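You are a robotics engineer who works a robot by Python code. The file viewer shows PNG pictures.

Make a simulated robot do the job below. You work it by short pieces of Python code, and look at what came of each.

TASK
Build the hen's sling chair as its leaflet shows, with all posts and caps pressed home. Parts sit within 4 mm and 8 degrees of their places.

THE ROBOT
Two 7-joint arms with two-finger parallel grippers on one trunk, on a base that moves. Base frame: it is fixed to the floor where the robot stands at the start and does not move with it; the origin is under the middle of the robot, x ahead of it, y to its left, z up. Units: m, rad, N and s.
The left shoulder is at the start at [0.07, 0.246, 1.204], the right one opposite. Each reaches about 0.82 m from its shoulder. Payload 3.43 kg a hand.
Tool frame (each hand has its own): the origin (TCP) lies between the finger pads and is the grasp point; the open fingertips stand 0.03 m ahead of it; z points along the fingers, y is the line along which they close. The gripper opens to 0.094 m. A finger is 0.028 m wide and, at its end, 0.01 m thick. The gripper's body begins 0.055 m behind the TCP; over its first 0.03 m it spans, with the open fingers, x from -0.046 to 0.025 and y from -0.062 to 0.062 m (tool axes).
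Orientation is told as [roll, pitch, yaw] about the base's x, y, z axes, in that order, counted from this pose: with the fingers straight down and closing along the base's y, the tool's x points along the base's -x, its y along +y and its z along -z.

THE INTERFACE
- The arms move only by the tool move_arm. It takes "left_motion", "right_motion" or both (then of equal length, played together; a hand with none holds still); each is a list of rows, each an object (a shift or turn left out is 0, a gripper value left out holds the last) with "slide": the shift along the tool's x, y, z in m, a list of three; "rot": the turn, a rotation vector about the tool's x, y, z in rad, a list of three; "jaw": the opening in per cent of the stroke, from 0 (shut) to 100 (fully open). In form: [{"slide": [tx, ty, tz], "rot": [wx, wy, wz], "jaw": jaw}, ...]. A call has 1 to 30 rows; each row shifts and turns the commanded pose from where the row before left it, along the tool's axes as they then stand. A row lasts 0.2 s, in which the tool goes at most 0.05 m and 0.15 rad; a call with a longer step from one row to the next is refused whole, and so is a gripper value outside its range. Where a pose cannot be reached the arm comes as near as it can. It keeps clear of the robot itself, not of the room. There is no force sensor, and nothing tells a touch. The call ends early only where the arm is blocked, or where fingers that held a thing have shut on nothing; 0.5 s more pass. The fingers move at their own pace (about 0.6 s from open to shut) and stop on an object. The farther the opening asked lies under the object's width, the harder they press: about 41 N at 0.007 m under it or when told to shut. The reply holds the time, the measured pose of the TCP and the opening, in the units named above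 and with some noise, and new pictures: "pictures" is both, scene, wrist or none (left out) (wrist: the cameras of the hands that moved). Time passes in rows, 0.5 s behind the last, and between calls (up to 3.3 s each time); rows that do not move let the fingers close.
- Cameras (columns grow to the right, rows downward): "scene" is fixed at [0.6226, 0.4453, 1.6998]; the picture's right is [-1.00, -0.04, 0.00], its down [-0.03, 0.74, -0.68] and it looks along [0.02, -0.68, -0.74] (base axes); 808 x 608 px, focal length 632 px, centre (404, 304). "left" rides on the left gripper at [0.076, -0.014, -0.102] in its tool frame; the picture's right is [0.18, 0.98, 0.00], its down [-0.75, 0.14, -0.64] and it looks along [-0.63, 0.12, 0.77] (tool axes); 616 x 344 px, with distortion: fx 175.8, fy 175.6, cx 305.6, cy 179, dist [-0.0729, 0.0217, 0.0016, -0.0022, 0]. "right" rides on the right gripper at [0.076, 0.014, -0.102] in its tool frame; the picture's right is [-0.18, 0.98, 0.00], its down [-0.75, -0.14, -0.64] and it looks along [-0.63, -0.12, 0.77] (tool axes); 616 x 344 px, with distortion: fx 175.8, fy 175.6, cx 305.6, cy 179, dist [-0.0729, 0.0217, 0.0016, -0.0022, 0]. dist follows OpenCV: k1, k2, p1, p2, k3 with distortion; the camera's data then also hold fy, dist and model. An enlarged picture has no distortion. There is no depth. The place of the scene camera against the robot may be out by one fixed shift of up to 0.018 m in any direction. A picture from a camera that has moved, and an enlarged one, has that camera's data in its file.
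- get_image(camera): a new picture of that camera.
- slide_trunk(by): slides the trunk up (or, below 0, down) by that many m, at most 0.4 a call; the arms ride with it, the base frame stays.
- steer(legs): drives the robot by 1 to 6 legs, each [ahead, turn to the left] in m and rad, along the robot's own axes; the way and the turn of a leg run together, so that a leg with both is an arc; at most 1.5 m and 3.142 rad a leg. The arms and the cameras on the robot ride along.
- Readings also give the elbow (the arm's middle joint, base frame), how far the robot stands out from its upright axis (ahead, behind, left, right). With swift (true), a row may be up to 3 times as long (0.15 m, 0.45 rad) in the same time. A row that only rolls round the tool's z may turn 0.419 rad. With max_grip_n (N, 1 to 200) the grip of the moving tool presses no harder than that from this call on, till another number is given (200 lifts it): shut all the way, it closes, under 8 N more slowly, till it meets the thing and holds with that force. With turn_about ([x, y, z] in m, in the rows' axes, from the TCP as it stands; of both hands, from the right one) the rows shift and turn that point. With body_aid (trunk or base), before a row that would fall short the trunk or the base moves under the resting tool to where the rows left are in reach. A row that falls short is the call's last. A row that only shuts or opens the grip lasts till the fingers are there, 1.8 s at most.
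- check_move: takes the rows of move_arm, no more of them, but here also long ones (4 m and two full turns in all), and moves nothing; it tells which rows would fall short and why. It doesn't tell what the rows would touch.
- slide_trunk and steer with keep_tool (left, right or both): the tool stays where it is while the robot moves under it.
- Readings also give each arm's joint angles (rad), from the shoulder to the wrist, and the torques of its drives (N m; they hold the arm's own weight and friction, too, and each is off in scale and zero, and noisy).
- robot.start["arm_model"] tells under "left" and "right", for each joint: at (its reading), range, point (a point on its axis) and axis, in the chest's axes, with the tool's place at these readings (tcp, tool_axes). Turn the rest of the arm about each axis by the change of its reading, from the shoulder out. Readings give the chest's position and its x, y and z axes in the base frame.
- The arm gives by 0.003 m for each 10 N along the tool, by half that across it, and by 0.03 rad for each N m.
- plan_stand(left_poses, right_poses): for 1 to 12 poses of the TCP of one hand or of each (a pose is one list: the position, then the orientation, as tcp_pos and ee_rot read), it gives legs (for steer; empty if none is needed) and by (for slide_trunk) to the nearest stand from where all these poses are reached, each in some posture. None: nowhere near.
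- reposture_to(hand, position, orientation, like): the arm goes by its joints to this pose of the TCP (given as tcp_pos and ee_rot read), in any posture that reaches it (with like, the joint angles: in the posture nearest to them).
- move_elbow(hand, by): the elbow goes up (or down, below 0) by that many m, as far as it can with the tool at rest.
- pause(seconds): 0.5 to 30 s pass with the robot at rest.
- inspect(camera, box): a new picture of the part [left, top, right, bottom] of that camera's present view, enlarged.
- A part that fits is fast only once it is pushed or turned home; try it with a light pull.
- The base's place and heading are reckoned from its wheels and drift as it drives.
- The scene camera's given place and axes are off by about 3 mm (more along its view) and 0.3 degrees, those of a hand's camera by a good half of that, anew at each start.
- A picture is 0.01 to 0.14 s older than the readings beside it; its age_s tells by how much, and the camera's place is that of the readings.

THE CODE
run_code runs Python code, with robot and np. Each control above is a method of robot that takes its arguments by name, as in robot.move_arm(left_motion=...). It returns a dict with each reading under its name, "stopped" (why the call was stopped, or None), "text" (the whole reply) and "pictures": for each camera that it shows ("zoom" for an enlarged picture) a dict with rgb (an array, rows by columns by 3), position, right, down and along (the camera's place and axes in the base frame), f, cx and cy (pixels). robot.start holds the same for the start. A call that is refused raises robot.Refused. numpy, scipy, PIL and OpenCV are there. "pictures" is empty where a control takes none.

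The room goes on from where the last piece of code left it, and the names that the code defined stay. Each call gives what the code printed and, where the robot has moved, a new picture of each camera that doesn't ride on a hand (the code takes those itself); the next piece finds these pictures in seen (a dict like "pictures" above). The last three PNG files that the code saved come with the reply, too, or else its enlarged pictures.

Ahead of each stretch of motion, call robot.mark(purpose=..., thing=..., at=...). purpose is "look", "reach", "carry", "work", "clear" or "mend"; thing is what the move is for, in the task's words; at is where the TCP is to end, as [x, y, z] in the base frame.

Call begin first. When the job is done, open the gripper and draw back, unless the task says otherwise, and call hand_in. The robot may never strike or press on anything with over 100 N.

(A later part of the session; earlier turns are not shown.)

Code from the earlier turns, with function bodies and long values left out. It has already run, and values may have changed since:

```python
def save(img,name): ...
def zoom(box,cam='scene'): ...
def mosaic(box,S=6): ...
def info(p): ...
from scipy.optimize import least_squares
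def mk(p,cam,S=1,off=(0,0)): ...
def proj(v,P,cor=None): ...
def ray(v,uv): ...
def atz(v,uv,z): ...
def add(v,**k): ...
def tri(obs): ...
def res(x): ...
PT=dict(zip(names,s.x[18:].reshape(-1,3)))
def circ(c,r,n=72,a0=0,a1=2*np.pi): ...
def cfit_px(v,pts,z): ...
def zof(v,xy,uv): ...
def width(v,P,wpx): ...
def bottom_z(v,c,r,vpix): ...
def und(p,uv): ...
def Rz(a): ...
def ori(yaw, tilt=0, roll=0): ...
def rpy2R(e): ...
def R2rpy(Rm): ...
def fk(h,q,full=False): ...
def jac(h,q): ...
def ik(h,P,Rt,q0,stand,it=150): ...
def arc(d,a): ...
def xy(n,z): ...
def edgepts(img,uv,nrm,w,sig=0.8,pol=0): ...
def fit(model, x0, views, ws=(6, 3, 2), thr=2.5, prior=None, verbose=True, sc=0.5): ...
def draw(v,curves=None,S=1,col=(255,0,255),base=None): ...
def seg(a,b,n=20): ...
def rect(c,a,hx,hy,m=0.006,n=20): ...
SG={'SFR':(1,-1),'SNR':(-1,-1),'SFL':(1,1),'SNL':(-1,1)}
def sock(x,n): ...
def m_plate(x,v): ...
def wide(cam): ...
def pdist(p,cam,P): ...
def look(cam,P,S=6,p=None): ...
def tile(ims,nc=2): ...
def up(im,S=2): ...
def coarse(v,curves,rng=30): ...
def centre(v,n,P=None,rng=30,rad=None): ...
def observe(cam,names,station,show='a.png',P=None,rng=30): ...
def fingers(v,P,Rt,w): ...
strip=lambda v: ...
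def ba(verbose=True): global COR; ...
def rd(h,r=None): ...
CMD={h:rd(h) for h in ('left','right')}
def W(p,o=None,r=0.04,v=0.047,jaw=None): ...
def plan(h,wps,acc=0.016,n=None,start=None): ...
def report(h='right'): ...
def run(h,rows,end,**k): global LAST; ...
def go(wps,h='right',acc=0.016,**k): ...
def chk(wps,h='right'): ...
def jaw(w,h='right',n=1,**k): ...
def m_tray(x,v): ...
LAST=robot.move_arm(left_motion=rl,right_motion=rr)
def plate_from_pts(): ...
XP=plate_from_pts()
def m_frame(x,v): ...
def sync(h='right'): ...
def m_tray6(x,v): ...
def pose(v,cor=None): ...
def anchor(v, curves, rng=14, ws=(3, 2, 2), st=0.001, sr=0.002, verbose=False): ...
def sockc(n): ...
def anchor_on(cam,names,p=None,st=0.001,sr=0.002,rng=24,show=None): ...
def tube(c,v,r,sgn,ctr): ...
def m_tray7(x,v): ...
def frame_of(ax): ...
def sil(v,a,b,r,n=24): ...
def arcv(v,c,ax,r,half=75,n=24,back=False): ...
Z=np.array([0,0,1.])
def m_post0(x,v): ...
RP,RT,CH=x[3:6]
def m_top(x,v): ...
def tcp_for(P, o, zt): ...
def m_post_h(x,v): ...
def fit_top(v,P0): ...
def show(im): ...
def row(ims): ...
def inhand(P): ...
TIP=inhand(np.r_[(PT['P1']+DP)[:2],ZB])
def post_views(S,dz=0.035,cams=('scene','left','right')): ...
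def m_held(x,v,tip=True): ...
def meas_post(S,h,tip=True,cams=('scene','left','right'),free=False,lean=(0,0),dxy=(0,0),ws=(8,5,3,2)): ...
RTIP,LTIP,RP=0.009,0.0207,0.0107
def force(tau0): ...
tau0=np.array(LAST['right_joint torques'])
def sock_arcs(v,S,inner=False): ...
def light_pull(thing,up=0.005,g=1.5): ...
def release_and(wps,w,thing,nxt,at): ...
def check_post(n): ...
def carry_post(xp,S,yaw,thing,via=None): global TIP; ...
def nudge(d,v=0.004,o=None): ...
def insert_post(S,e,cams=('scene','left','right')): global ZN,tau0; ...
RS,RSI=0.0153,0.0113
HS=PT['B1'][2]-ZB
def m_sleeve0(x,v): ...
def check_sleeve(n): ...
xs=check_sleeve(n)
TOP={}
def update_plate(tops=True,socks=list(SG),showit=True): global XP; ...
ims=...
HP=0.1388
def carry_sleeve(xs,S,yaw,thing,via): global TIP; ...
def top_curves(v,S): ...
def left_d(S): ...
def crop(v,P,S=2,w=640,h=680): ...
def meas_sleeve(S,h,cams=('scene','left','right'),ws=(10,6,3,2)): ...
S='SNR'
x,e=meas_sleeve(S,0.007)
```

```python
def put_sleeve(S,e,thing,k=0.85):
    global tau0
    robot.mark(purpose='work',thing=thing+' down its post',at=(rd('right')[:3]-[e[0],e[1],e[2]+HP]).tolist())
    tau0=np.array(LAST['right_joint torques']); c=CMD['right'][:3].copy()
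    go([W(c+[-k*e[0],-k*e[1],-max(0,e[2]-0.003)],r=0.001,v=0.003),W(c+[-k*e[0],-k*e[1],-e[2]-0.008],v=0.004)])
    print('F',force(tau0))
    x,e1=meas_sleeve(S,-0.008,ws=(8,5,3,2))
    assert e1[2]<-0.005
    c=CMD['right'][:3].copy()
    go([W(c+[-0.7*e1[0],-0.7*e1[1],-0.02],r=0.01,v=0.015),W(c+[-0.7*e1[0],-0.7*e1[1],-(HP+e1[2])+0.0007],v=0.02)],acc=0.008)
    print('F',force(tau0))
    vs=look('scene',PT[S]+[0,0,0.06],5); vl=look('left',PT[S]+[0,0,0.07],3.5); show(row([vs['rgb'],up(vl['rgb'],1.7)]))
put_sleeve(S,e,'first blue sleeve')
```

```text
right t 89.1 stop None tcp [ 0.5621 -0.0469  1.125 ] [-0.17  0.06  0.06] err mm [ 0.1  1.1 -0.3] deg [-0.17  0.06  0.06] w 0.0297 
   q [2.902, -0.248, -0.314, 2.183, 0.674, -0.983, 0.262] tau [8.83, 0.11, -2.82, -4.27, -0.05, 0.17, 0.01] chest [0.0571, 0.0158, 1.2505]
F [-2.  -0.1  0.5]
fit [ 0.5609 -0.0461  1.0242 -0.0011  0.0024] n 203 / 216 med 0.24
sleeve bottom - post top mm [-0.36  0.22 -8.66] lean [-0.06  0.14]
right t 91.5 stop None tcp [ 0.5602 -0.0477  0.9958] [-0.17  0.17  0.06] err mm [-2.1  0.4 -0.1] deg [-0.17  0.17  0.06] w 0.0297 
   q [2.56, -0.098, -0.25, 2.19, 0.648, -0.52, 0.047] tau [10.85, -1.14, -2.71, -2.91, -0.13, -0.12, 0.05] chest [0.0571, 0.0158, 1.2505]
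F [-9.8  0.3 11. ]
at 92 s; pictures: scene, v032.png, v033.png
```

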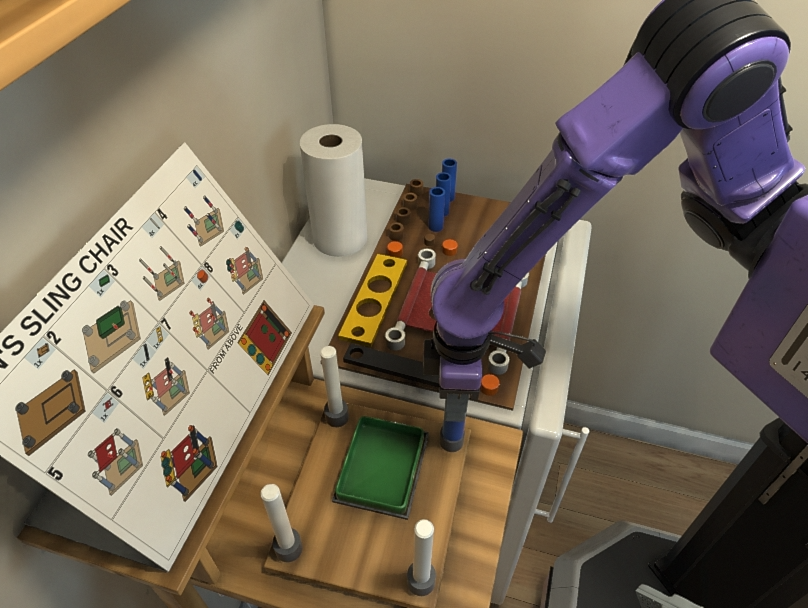

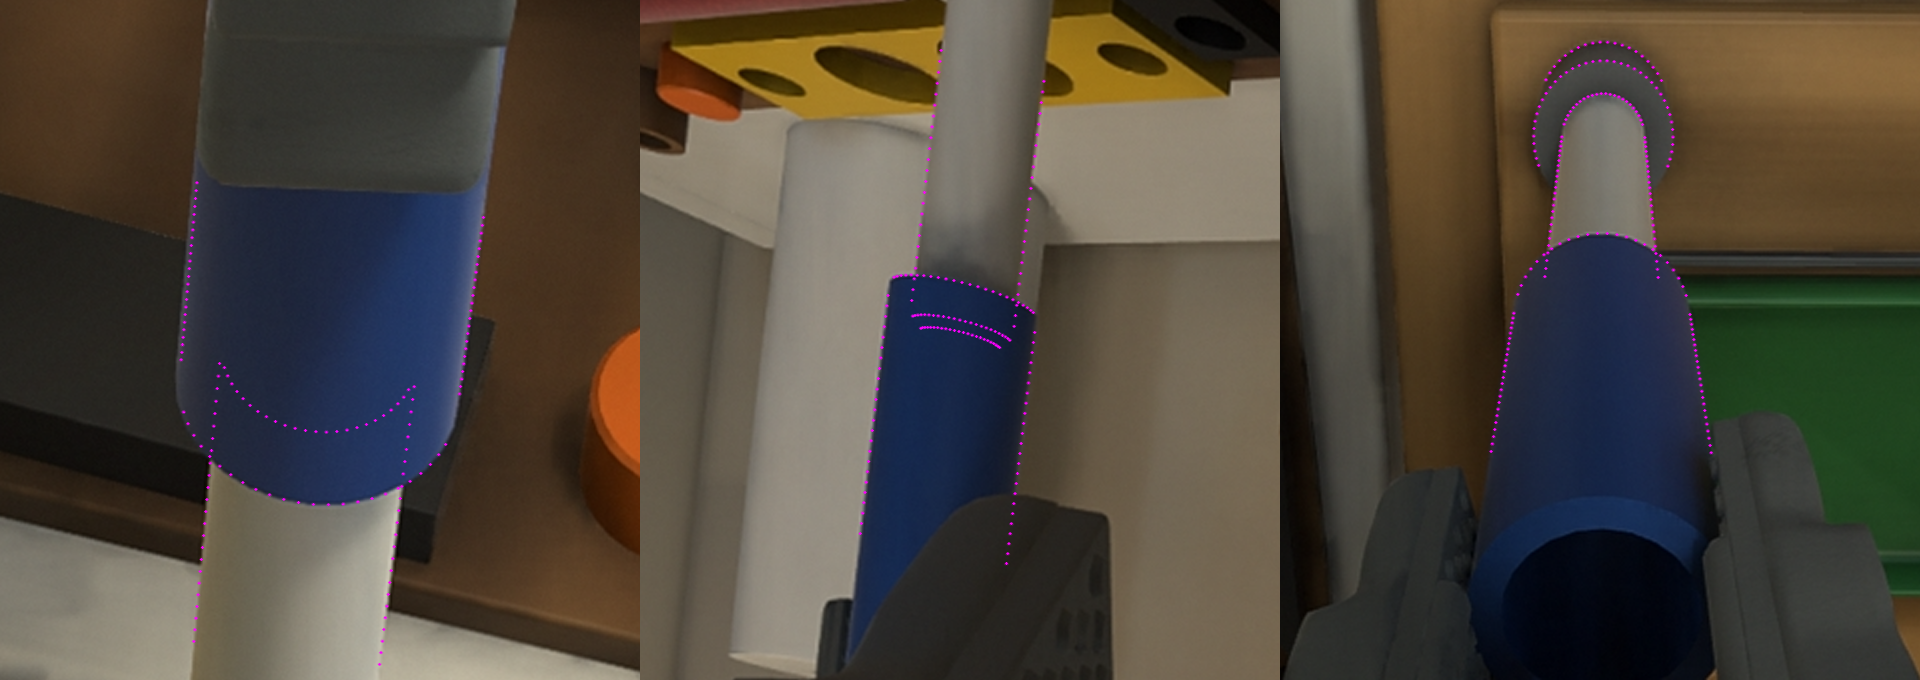

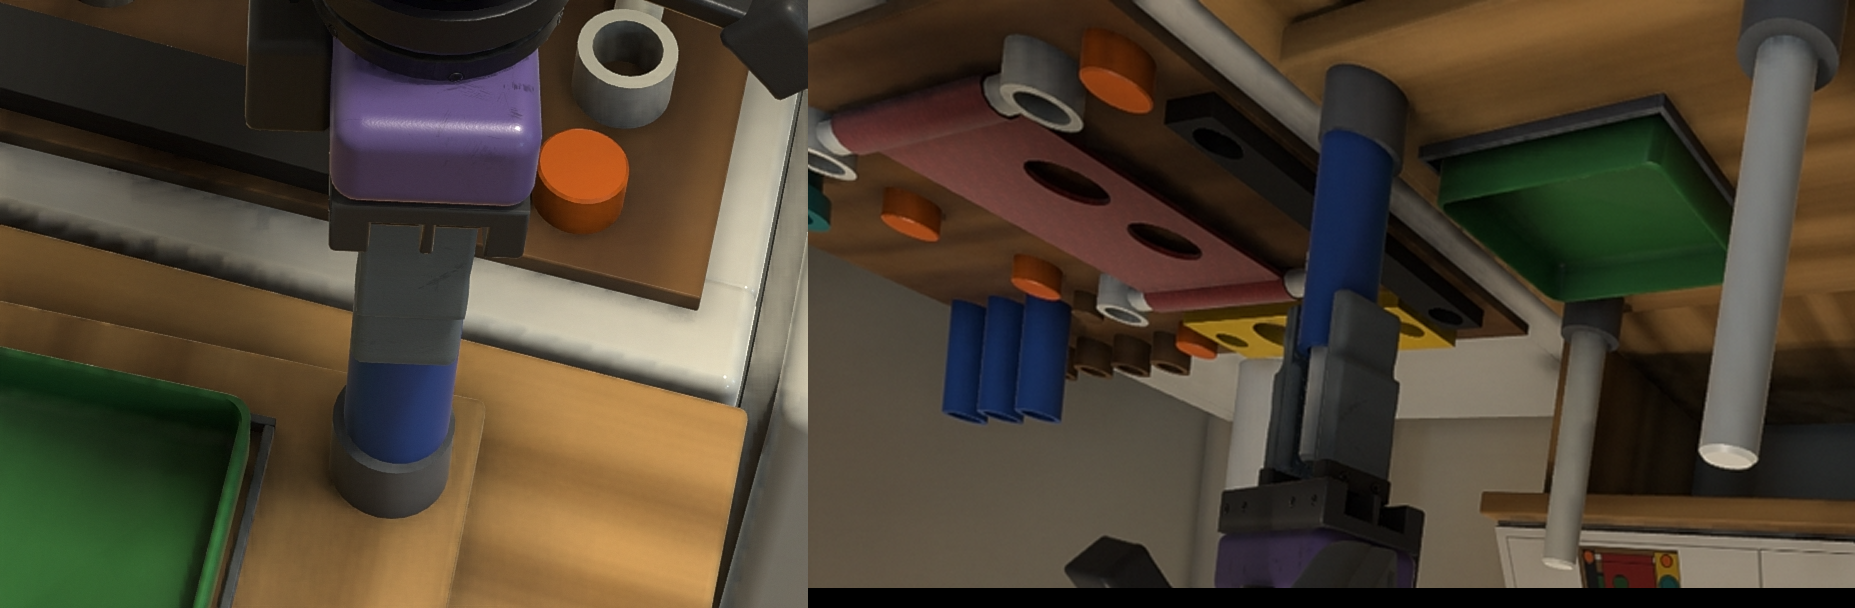

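```python
DB=np.array([0.001,-0.0005,0])
def to_sleeve(n,o,prev,nxt,via=None):
    G=tcp_for(PT[n]+DB+[0,0,-0.010],o,0.020); c=CMD['right']
    wps=[W([c[0],c[1],1.085],r=0.018)]+([W([via[0],via[1],1.085],(via[2],o[1],0),r=0.1)] if via else [])+[W(G+[0,0,0.06],o,r=0.03),W(G,v=0.02)]
    assert 'every row' in chk(wps)
    release_and(wps,0.05,prev,nxt,G)
    update_plate(showit=False)
    return check_sleeve(n)
xs=to_sleeve('B2',(-62,5,0),'first blue sleeve','second blue sleeve')
```

```text
18 rows: every row is in reach
right t 92.1 stop None tcp [ 0.5594 -0.0478  0.9963] [-0.17  0.17  0.06] err mm [-2.9  0.3  0.4] deg [-0.17  0.17  0.06] w 0.0496 
   q [2.56, -0.098, -0.248, 2.192, 0.648, -0.518, 0.045] tau [11.47, -2.24, -2.17, -2.67, 0.05, 0.0, 0.04] chest [0.0569, 0.0157, 1.2506]
right t 96.2 stop None tcp [ 0.5886 -0.5552  0.9556] [-62.11   4.81  -0.06] err mm [-0.1  0.3  0.7] deg [-0.11 -0.19 -0.06] w 0.0496 
   q [2.519, 0.92, -1.176, 1.391, 0.639, -0.792, 0.185] tau [3.67, -18.51, -2.99, -4.11, -0.08, 0.25, 0.01] chest [0.0571, 0.0155, 1.2503]
fit [ 0.6699  0.0392  0.894  -0.1954] n 240 / 240 med 0.48
plate moved mm [0.   0.02 0.  ] deg -0.002
fit [ 0.5883 -0.5567  0.9467] n 139 / 140 med 0.14
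sleeve - expected mm [-1.1  0.4  1.7] in tool [ 0.4 -0.9 19. ]
at 96 s; pictures: scene, v034.png
```

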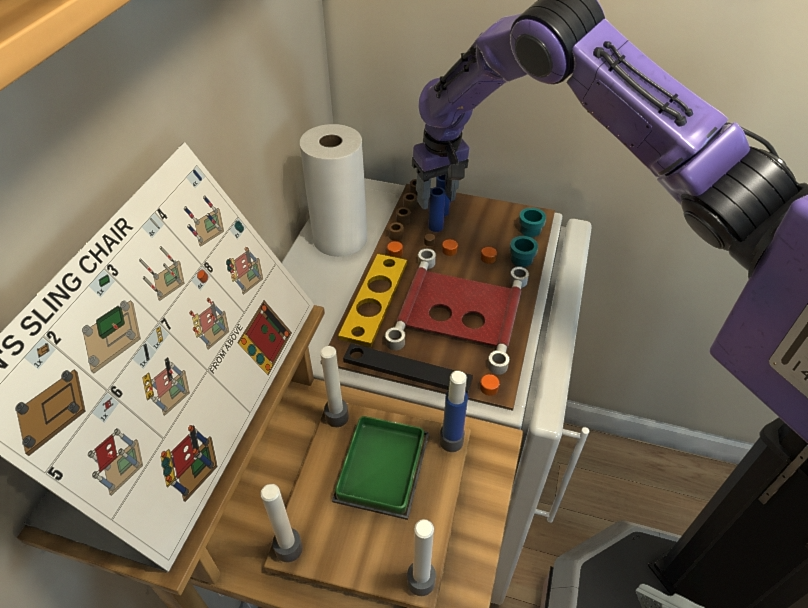

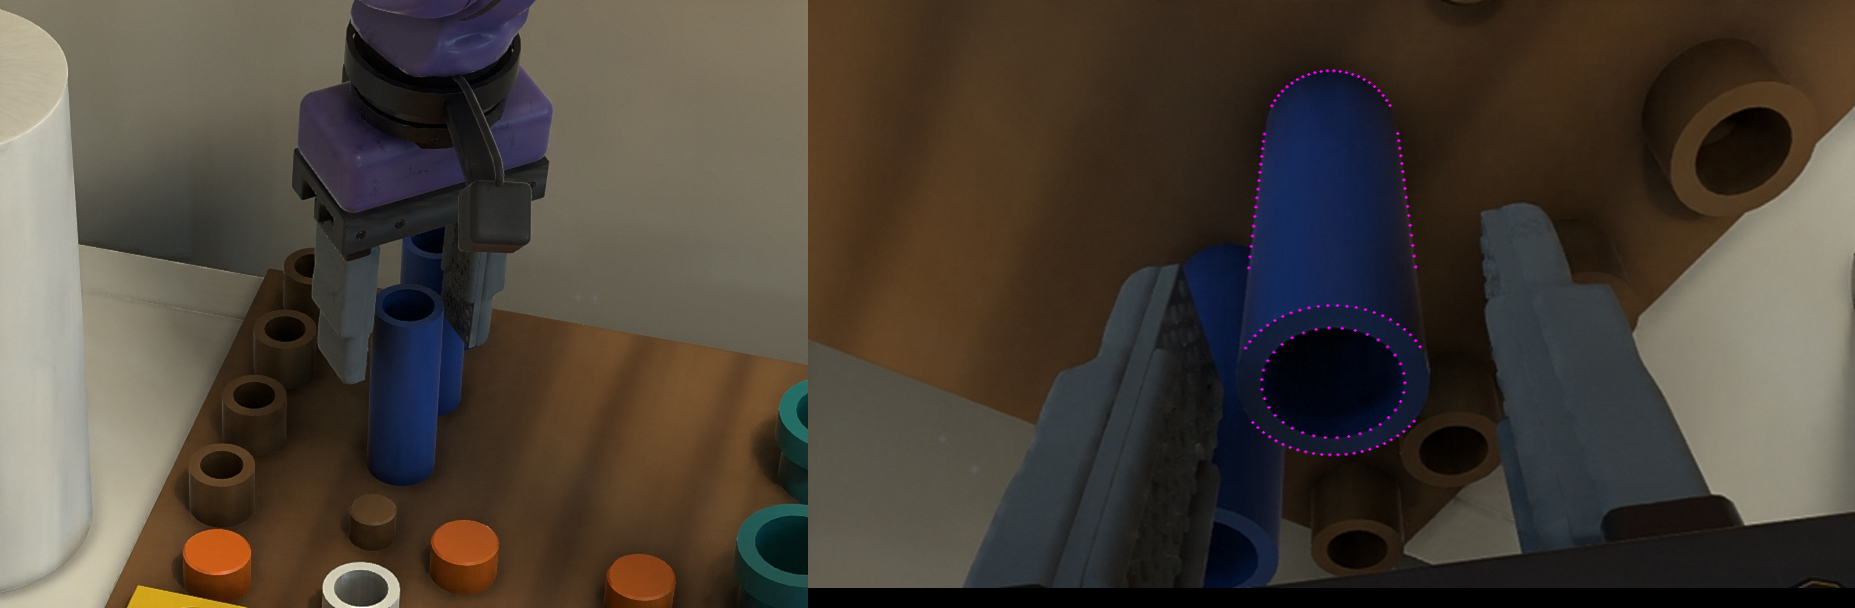

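```python
def carry_sleeve(xs,S,yaw,thing,via):
    global TIP
    TIP=inhand(xs-0.0905*Z); TIP[1]=0
    c=CMD['right']; o2=(yaw,c[4],0)
    Hh=TOP[S]+[0,0,0.007]-ori(*o2)@TIP
    wps=[W(c[:3]+[0,0,0.07],r=0.045),W(np.r_[via[:2],Hh[2]+0.018],(via[2],c[4],0),r=0.1),W(Hh+[0,0,0.018],o2,r=0.014),W(Hh,v=0.01)]
    assert 'every row' in chk(wps)
    jaw(0); assert 0.027<LAST['right_grip_width']<0.032
    robot.mark(purpose='carry',thing=thing,at=(Hh-[0,0,HP+0.007]).tolist())
    go(wps)
S='SNL'
carry_sleeve(xs,S,30,'second blue sleeve',(0.635,-0.18,-15))
x,e=meas_sleeve(S,0.006)
```

```text
22 rows: every row is in reach
right t 97.0 stop None tcp [ 0.5886 -0.5552  0.9555] [-61.94   4.87  -0.11] err mm [-0.1  0.3  0.6] deg [ 0.06 -0.13 -0.11] w 0.0298 
   q [2.517, 0.92, -1.176, 1.391, 0.639, -0.792, 0.185] tau [4.39, -18.44, -3.18, -3.91, 0.06, 0.17, 0.02] chest [0.057, 0.0156, 1.2503]
right t 101.9 stop None tcp [0.598  0.1584 1.1398] [30.37  4.98 -0.29] err mm [-2.7 -0.5  0.5] deg [ 0.37 -0.02 -0.29] w 0.0294 
   q [2.663, -0.194, 0.103, 1.658, 0.414, -1.054, 0.405] tau [13.1, 2.86, -1.99, -4.91, -0.07, 0.26, 0.03] chest [0.0571, 0.0159, 1.2507]
fit [ 0.6026  0.1614  1.0379 -0.0044 -0.0005] n 206 / 216 med 0.34
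sleeve bottom - post top mm [0.58 1.67 5.07] lean [-0.25 -0.03]
at 102 s; pictures: scene, v035.png
```

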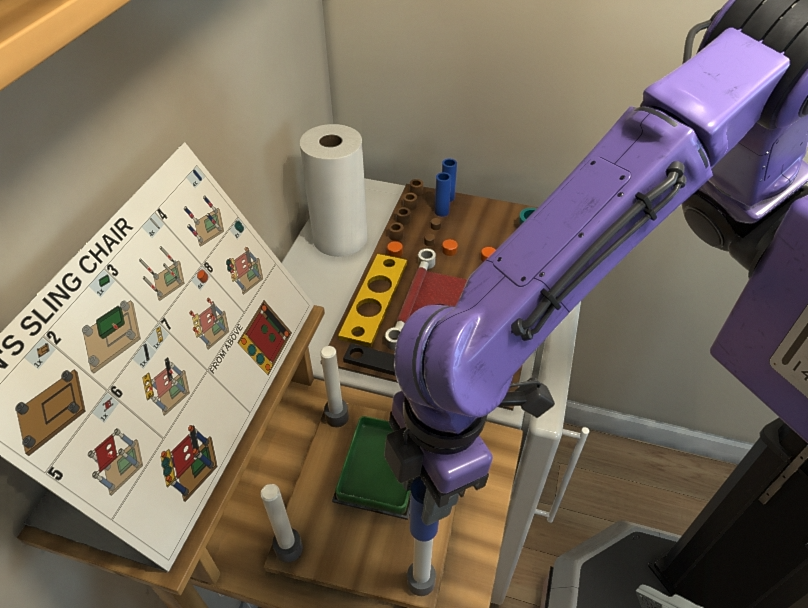

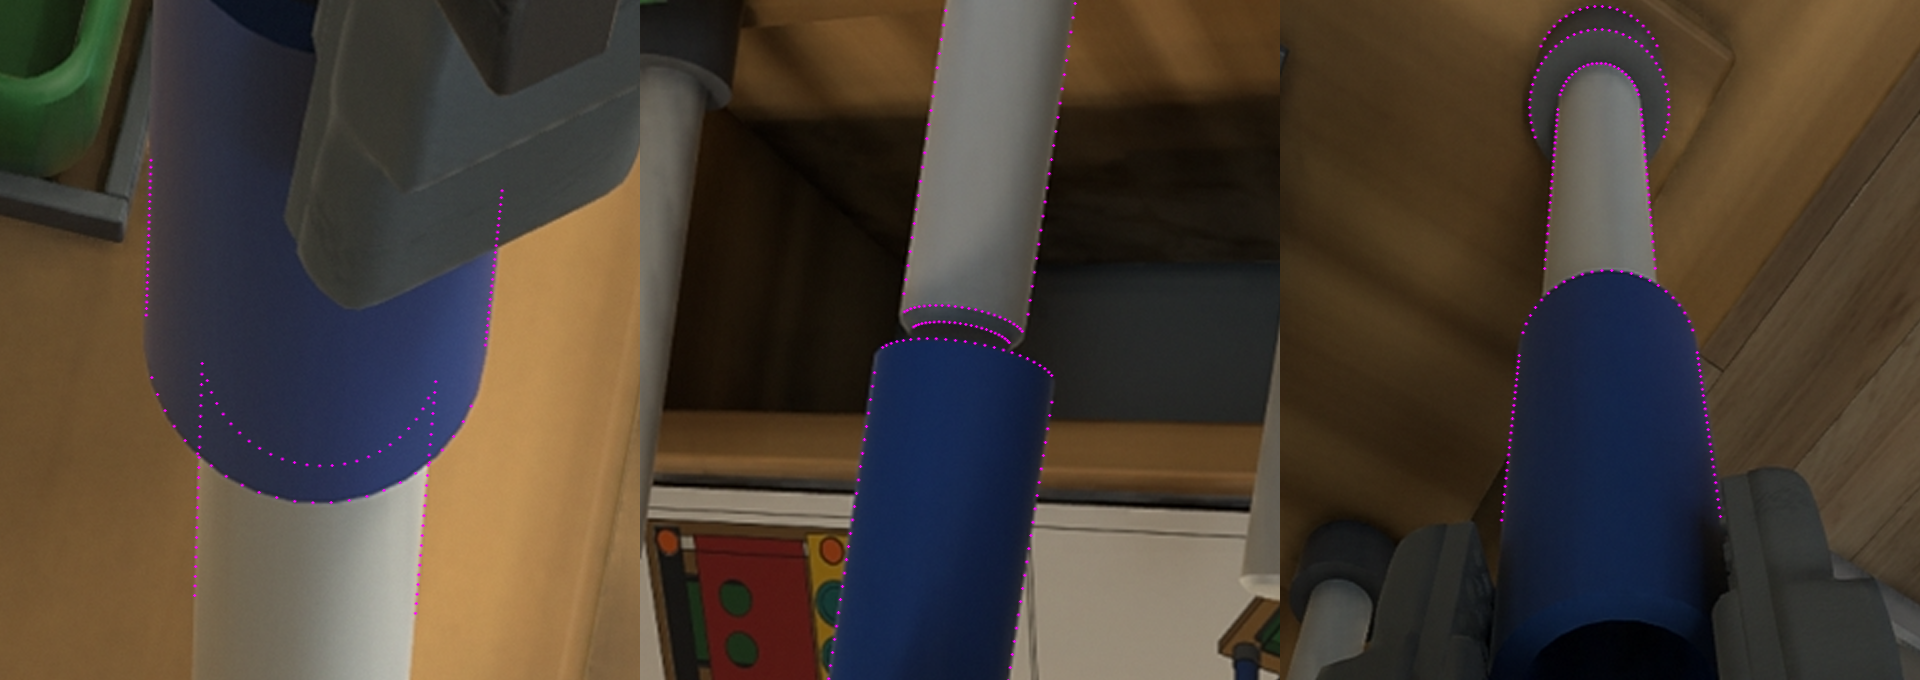

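```python
put_sleeve(S,e,'second blue sleeve')
```

```text
right t 103.2 stop None tcp [0.5988 0.158  1.1261] [30.31  4.87 -0.11] err mm [-1.4  0.5 -0.1] deg [ 0.31 -0.13 -0.11] w 0.0294 
   q [2.637, -0.192, 0.098, 1.663, 0.405, -1.023, 0.391] tau [13.4, 4.07, -2.02, -5.52, -0.13, 0.6, 0.01] chest [0.0567, 0.0157, 1.2507]
F [ 2.1 -0.6  0.4]
fit [ 0.6031  0.1596  1.0249 -0.0003  0.0007] n 208 / 216 med 0.39
sleeve bottom - post top mm [ 1.07 -0.11 -7.94] lean [-0.02  0.04]
right t 105.9 stop None tcp [0.5981 0.1578 0.9973] [30.31  4.87 -0.23] err mm [-1.3  0.2  1.3] deg [ 0.31 -0.13 -0.23] w 0.0294 
   q [2.358, -0.225, 0.073, 1.67, 0.328, -0.684, 0.283] tau [14.83, 2.16, -1.82, -4.29, -0.08, 0.51, 0.01] chest [0.0568, 0.0158, 1.2507]
F [-6.3 -2.9  4.4]
at 106 s; pictures: scene, v036.png, v037.png
```

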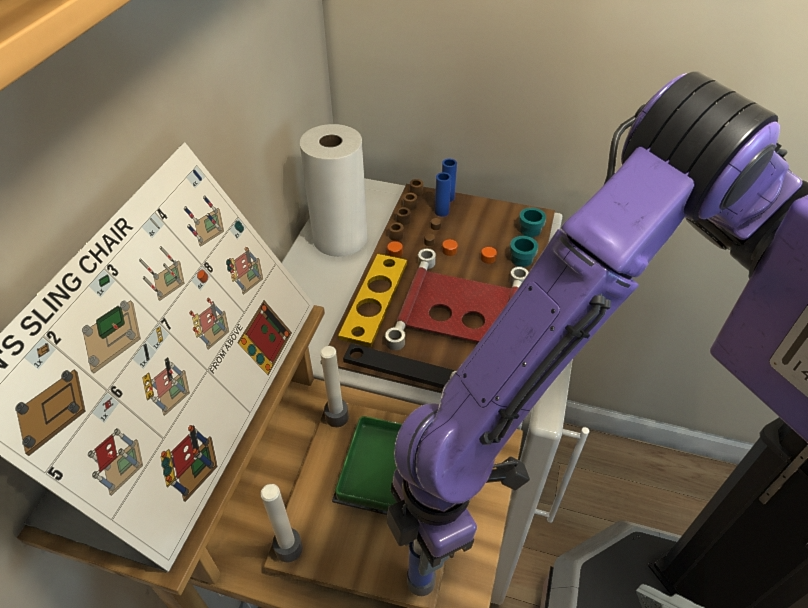

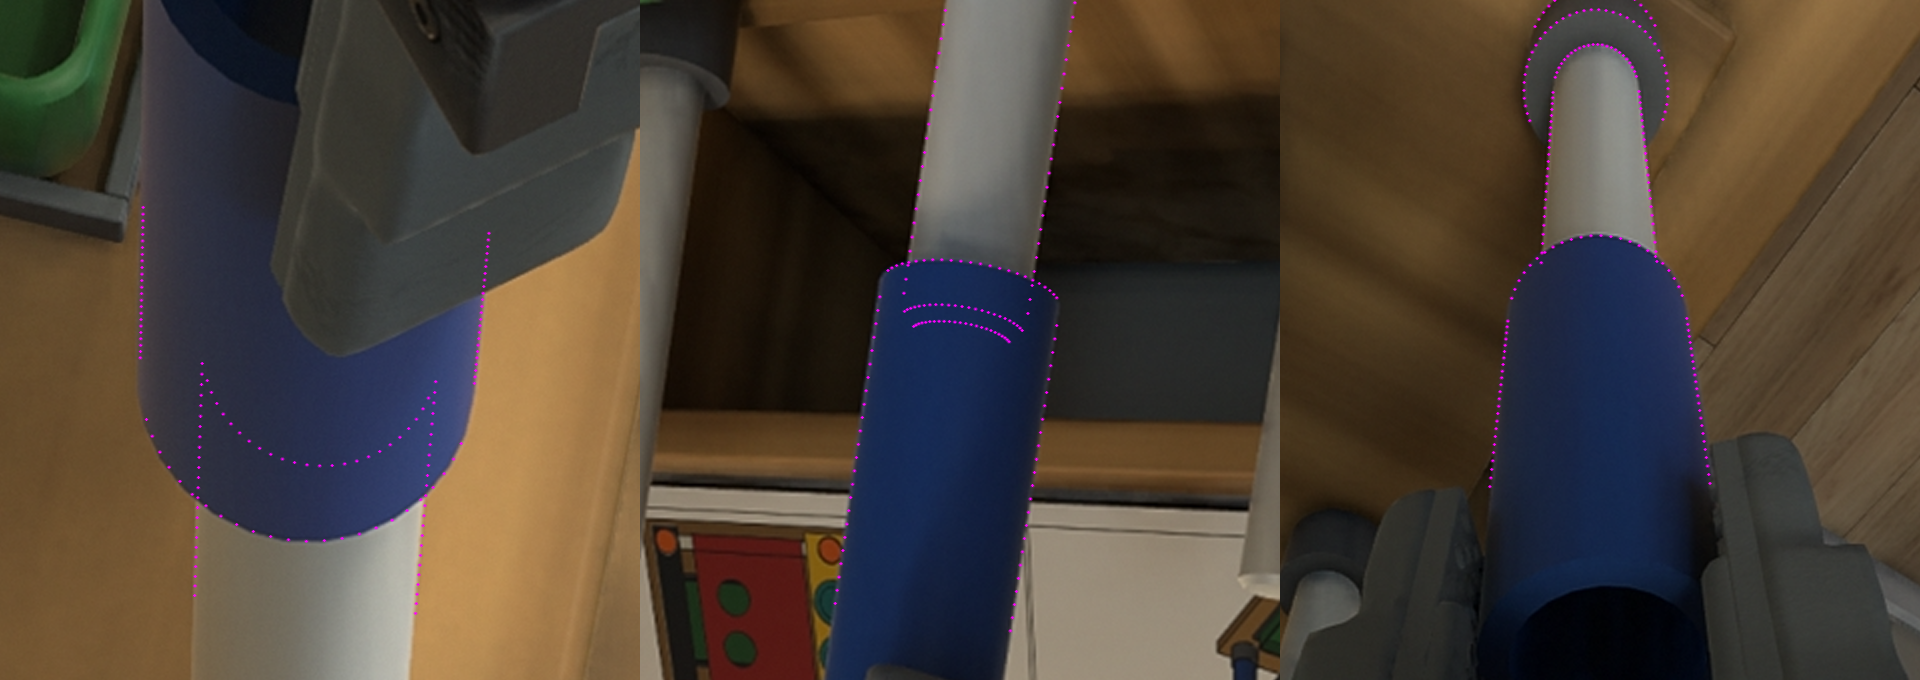

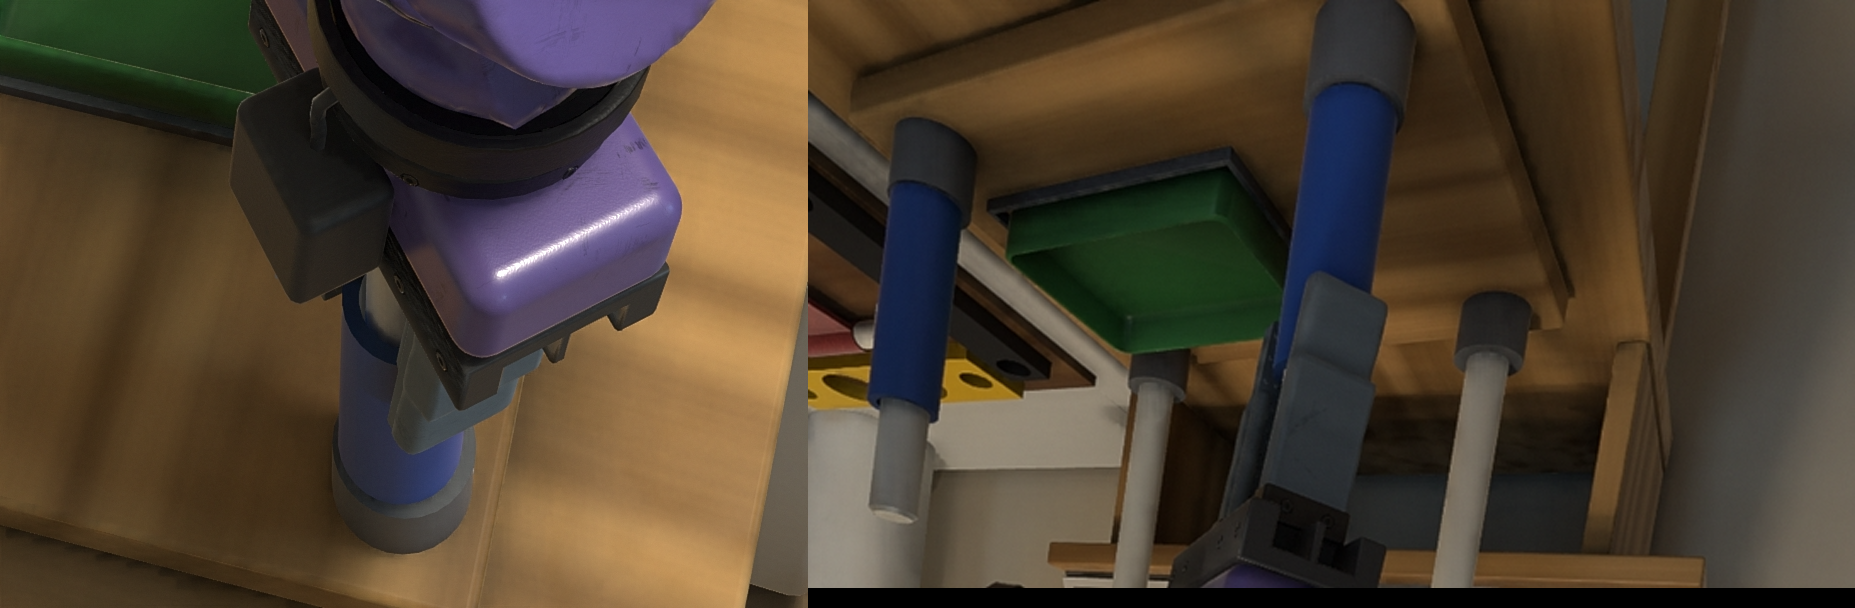

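```python
xs=to_sleeve('B3',(-62,10,0),'second blue sleeve','third blue sleeve',(0.63,-0.15,-15))
assert np.abs(inhand(xs-[0,0,0.01])[:2]).max()<0.0025
S='SFL'
carry_sleeve(xs,S,22,'third blue sleeve',(0.68,-0.2,-15))
x,e=meas_sleeve(S,0.006)
```

```text
24 rows: every row is in reach
right t 106.4 stop None tcp [0.5984 0.1581 0.9972] [30.31  4.87 -0.23] err mm [-1.   0.5  1.2] deg [ 0.31 -0.13 -0.23] w 0.0502 
   q [2.358, -0.227, 0.073, 1.669, 0.328, -0.686, 0.283] tau [14.8, 2.54, -1.75, -4.16, -0.03, 0.22, 0.02] chest [0.057, 0.0158, 1.2507]
right t 111.6 stop None tcp [ 0.5736 -0.6049  0.9573] [-61.99   9.8   -0.06] err mm [-1.8 -1.3  2.6] deg [ 0.01 -0.2  -0.06] w 0.0502 
   q [2.621, 1.009, -1.272, 1.307, 0.569, -0.728, 0.129] tau [2.04, -20.78, -2.67, -4.29, -0.1, 0.32, 0.02] chest [0.0571, 0.0152, 1.2506]
fit [ 0.6699  0.0392  0.894  -0.1953] n 240 / 240 med 0.48
plate moved mm [-0.02 -0.    0.  ] deg 0.006
fit [ 0.5766 -0.6066  0.9473] n 139 / 140 med 0.13
sleeve - expected mm [-0.5  0.1  2.3] in tool [ 0.6  1.8 20.2]
22 rows: every row is in reach
right t 112.2 stop None tcp [ 0.5737 -0.6047  0.9573] [-61.99   9.91  -0.06] err mm [-1.7 -1.1  2.6] deg [ 0.01 -0.09 -0.06] w 0.0297 
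   q [2.621, 1.009, -1.272, 1.307, 0.569, -0.726, 0.129] tau [2.62, -21.28, -2.66, -3.99, 0.02, 0.28, 0.01] chest [0.057, 0.0156, 1.2506]
right t 117.1 stop None tcp [0.7756 0.125  1.1406] [22.06  9.97 -0.29] err mm [0.  1.4 0.3] deg [ 0.06 -0.03 -0.29] w 0.0297 
   q [2.238, -0.105, -0.253, 1.021, 0.627, -1.269, 0.342] tau [17.87, -0.99, -2.57, -5.08, -0.03, 0.35, 0.01] chest [0.0572, 0.0158, 1.2506]
fit [ 0.7798  0.126   1.0389 -0.007   0.0057] n 213 / 216 med 0.32
sleeve bottom - post top mm [1.19 1.24 6.08] lean [-0.4   0.32]
at 117 s; pictures: scene, v038.png, v039.png
```

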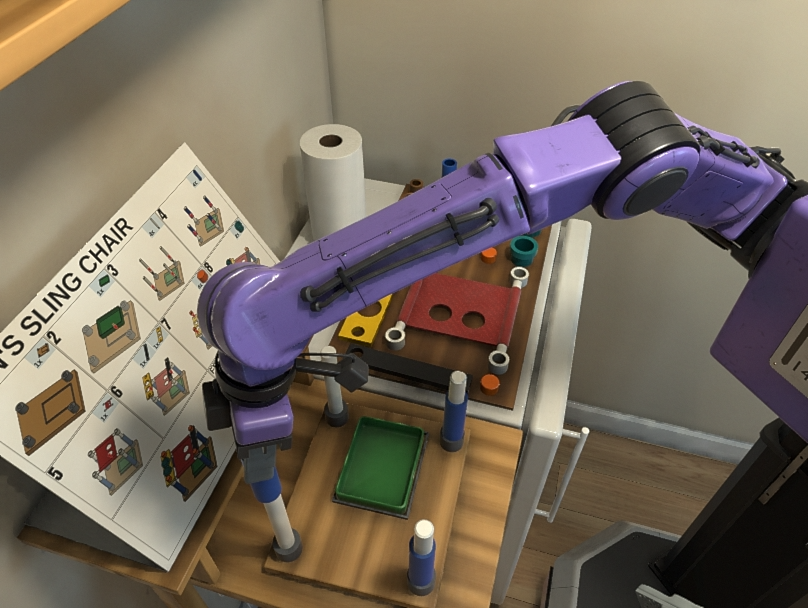

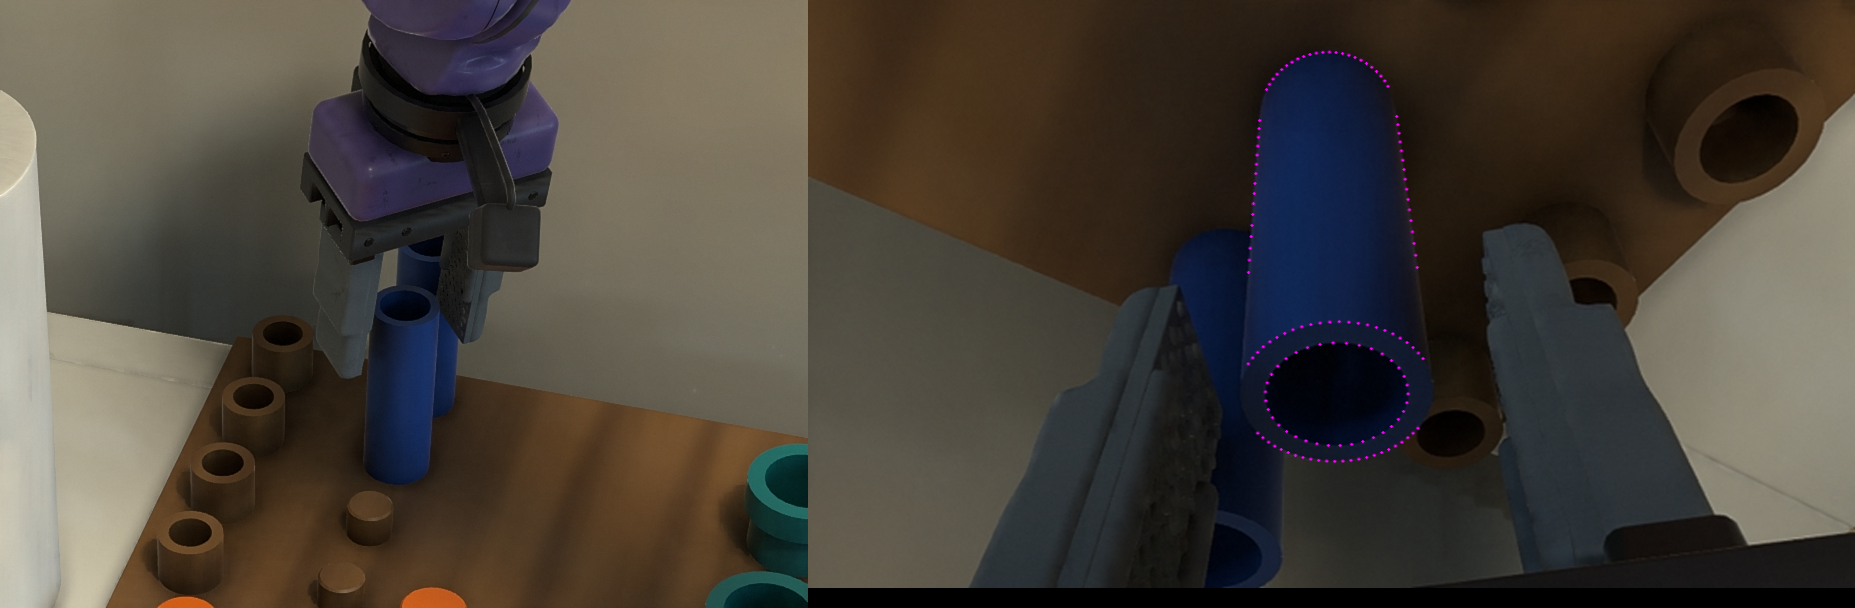

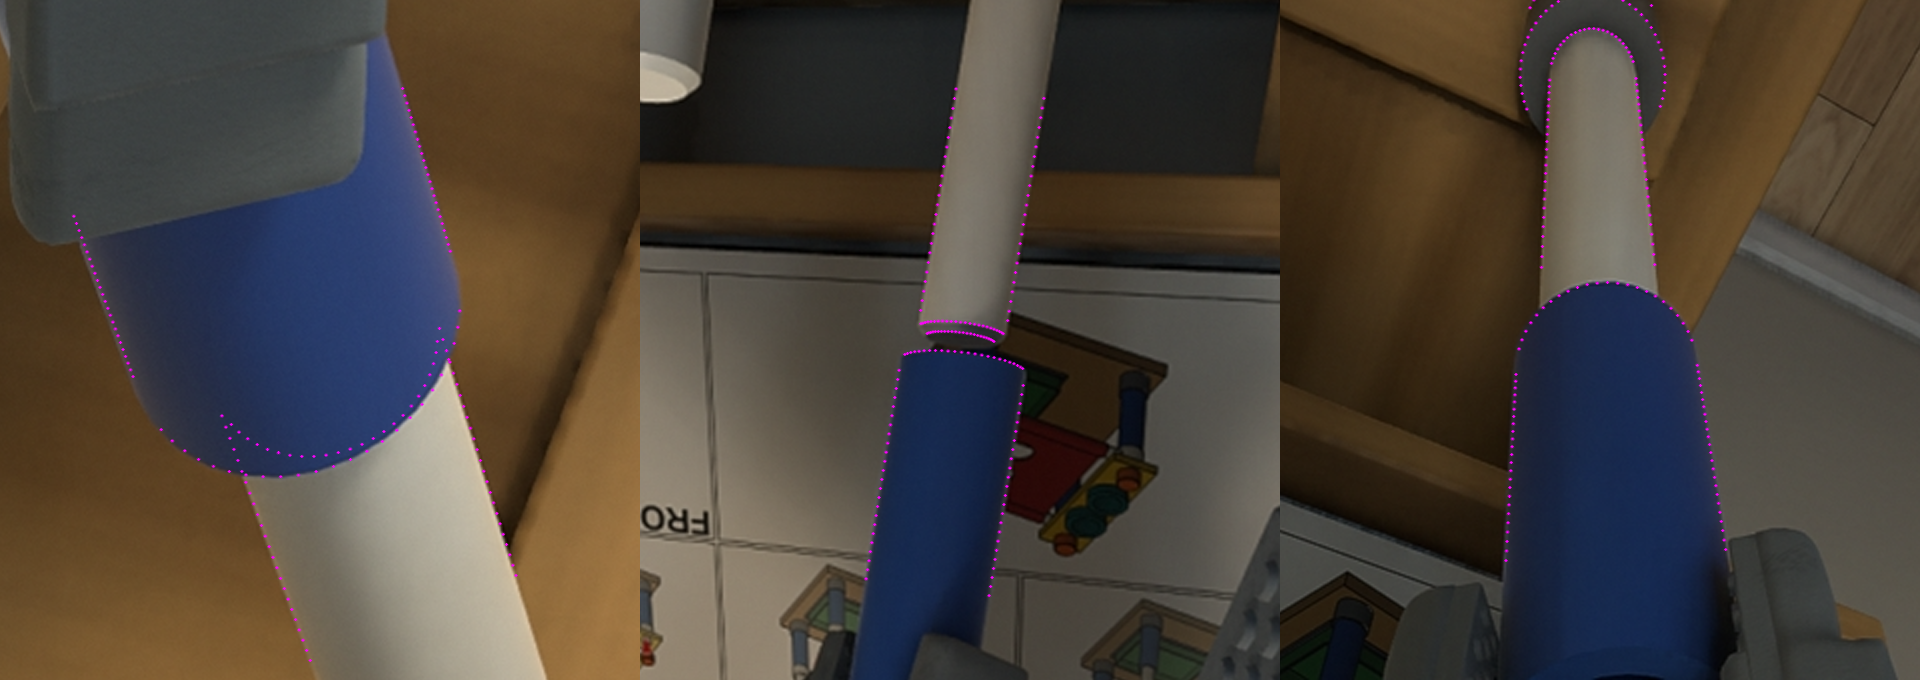

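```python
put_sleeve(S,e,'third blue sleeve')
```

```text
right t 118.5 stop None tcp [0.7732 0.1228 1.126 ] [21.94  9.97 -0.17] err mm [-1.4  0.3 -0.2] deg [-0.06 -0.03 -0.17] w 0.0297 
   q [2.231, -0.108, -0.251, 1.052, 0.618, -1.22, 0.319] tau [18.94, -0.98, -2.63, -5.3, -0.06, 0.36, 0.02] chest [0.0572, 0.0158, 1.2506]
F [-1.9 -1.   1.7]
fit [ 0.7779  0.1244  1.0241 -0.0057  0.0057] n 212 / 216 med 0.37
sleeve bottom - post top mm [-0.69 -0.37 -8.7 ] lean [-0.32  0.33]
right t 120.9 stop None tcp [0.7735 0.1252 0.9987] [22.06  9.97 -0.17] err mm [-1.5  2.4  1.9] deg [ 0.06 -0.03 -0.17] w 0.0297 
   q [1.997, -0.112, -0.26, 1.04, 0.599, -0.962, 0.211] tau [18.69, 0.11, -2.61, -4.96, -0.01, 0.38, 0.03] chest [0.0572, 0.0158, 1.2499]
F [-1.1 -2.7  1.8]
at 121 s; pictures: scene, v040.png, v041.png
```

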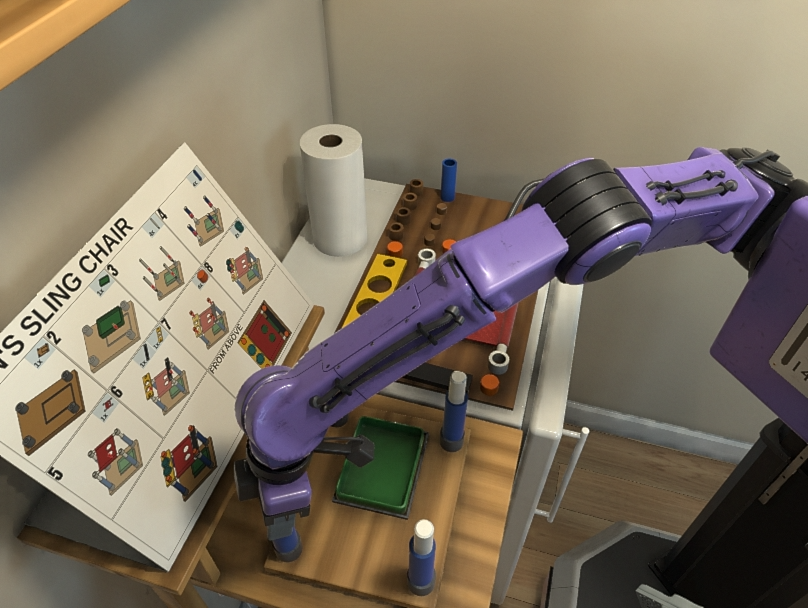

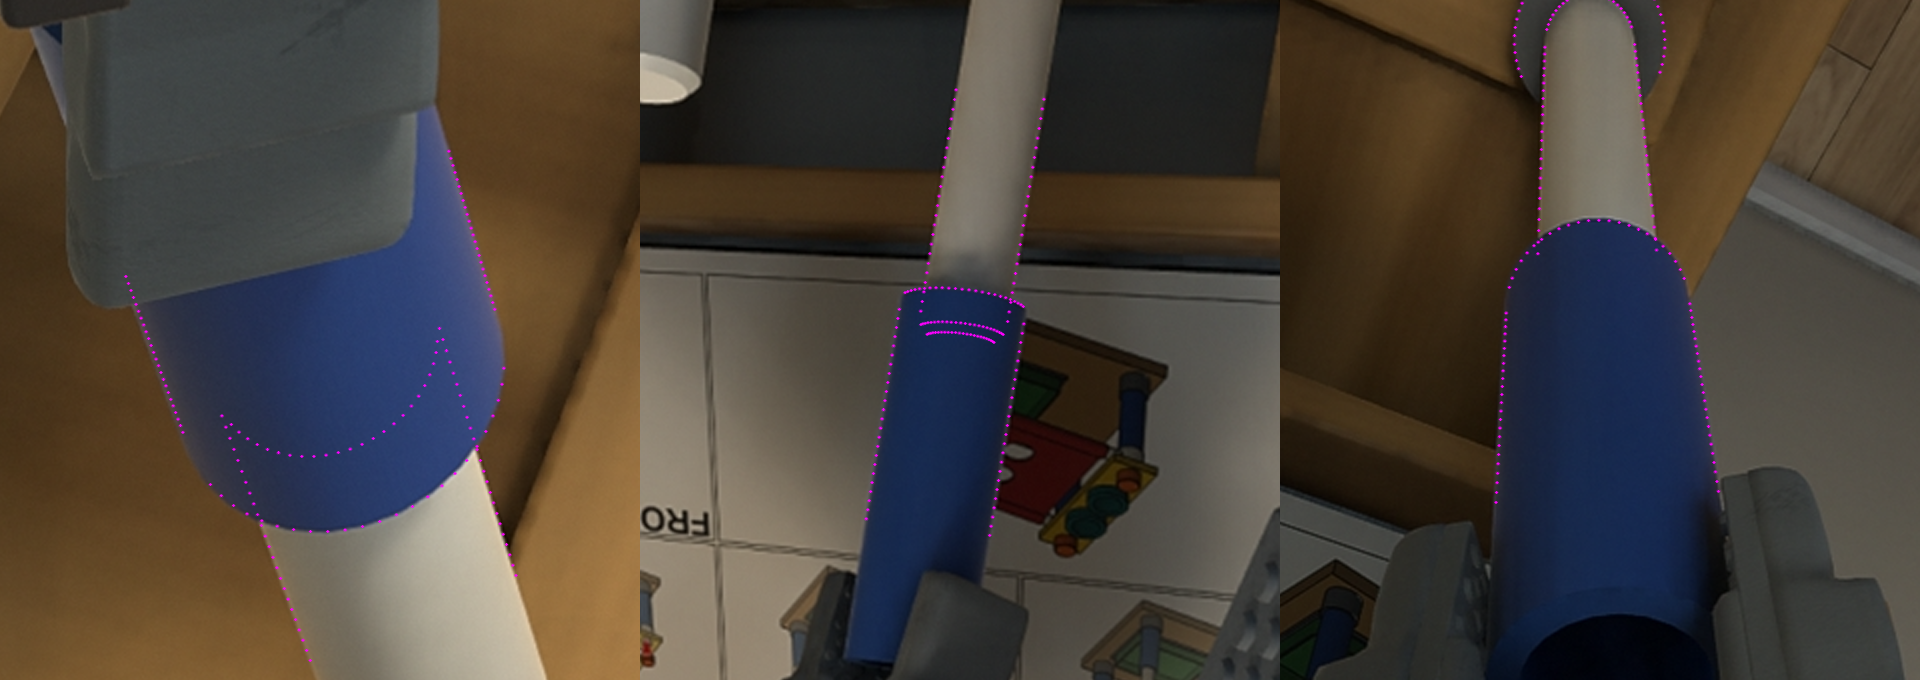

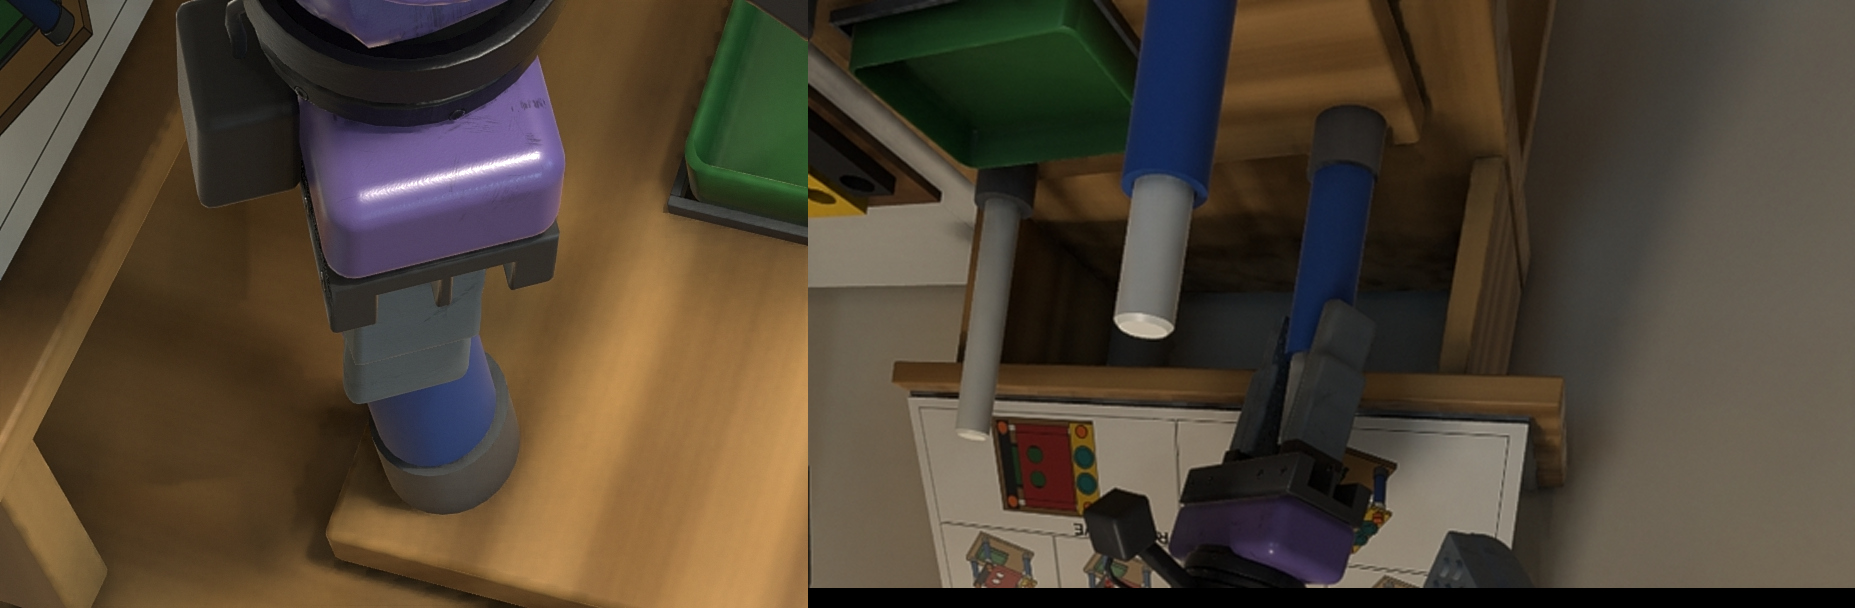

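```python
CMD['right']=CMD['right']+[-0.0007,0.0005,0.0007,0,0,0]; DB=np.array([0.0004,-0.0002,0.001])
xs=to_sleeve('B4',(-50,8,0),'third blue sleeve','fourth blue sleeve',(0.68,-0.2,-12))
assert np.abs(inhand(xs-[0,0,0.01])[:2]).max()<0.0025
S='SFR'
carry_sleeve(xs,S,5,'fourth blue sleeve',(0.68,-0.26,-12))
x,e=meas_sleeve(S,0.006)
```

```text
25 rows: every row is in reach
right t 121.5 stop None tcp [0.7736 0.1253 0.9985] [22.06  9.97 -0.17] err mm [-0.7  2.   1. ] deg [ 0.06 -0.03 -0.17] w 0.0497 
   q [1.995, -0.112, -0.26, 1.038, 0.599, -0.962, 0.213] tau [18.54, 0.08, -2.71, -4.8, 0.03, 0.22, 0.07] chest [0.057, 0.0158, 1.2499]
right t 127.0 stop None tcp [ 0.5601 -0.6565  0.955 ] [-49.9    7.73   0.06] err mm [-2.2 -2.8 -0.8] deg [ 0.1  -0.27  0.06] w 0.0497 
   q [2.601, 1.18, -1.353, 1.028, 0.733, -0.949, -0.115] tau [0.55, -22.37, -2.66, -4.43, -0.01, 0.29, 0.0] chest [0.057, 0.0156, 1.2505]
fit [ 0.6699  0.0392  0.894  -0.1953] n 240 / 240 med 0.46
plate moved mm [-0.01 -0.01  0.  ] deg 0.001
fit [ 0.5646 -0.6562  0.948 ] n 140 / 140 med 0.15
sleeve - expected mm [ 0.5 -0.4  2. ] in tool [-0.3  3.6 17.2]
Traceback (most recent call last):
  File "code55", line 4, in <module>
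    assert np.abs(inhand(xs-[0,0,0.01])[:2]).max()<0.0025
           ^^^^^^^^^^^^^^^^^^^^^^^^^^^^^^^^^^^^^^^^^^^^^^
AssertionError
at 127 s; pictures: scene, v042.png
```

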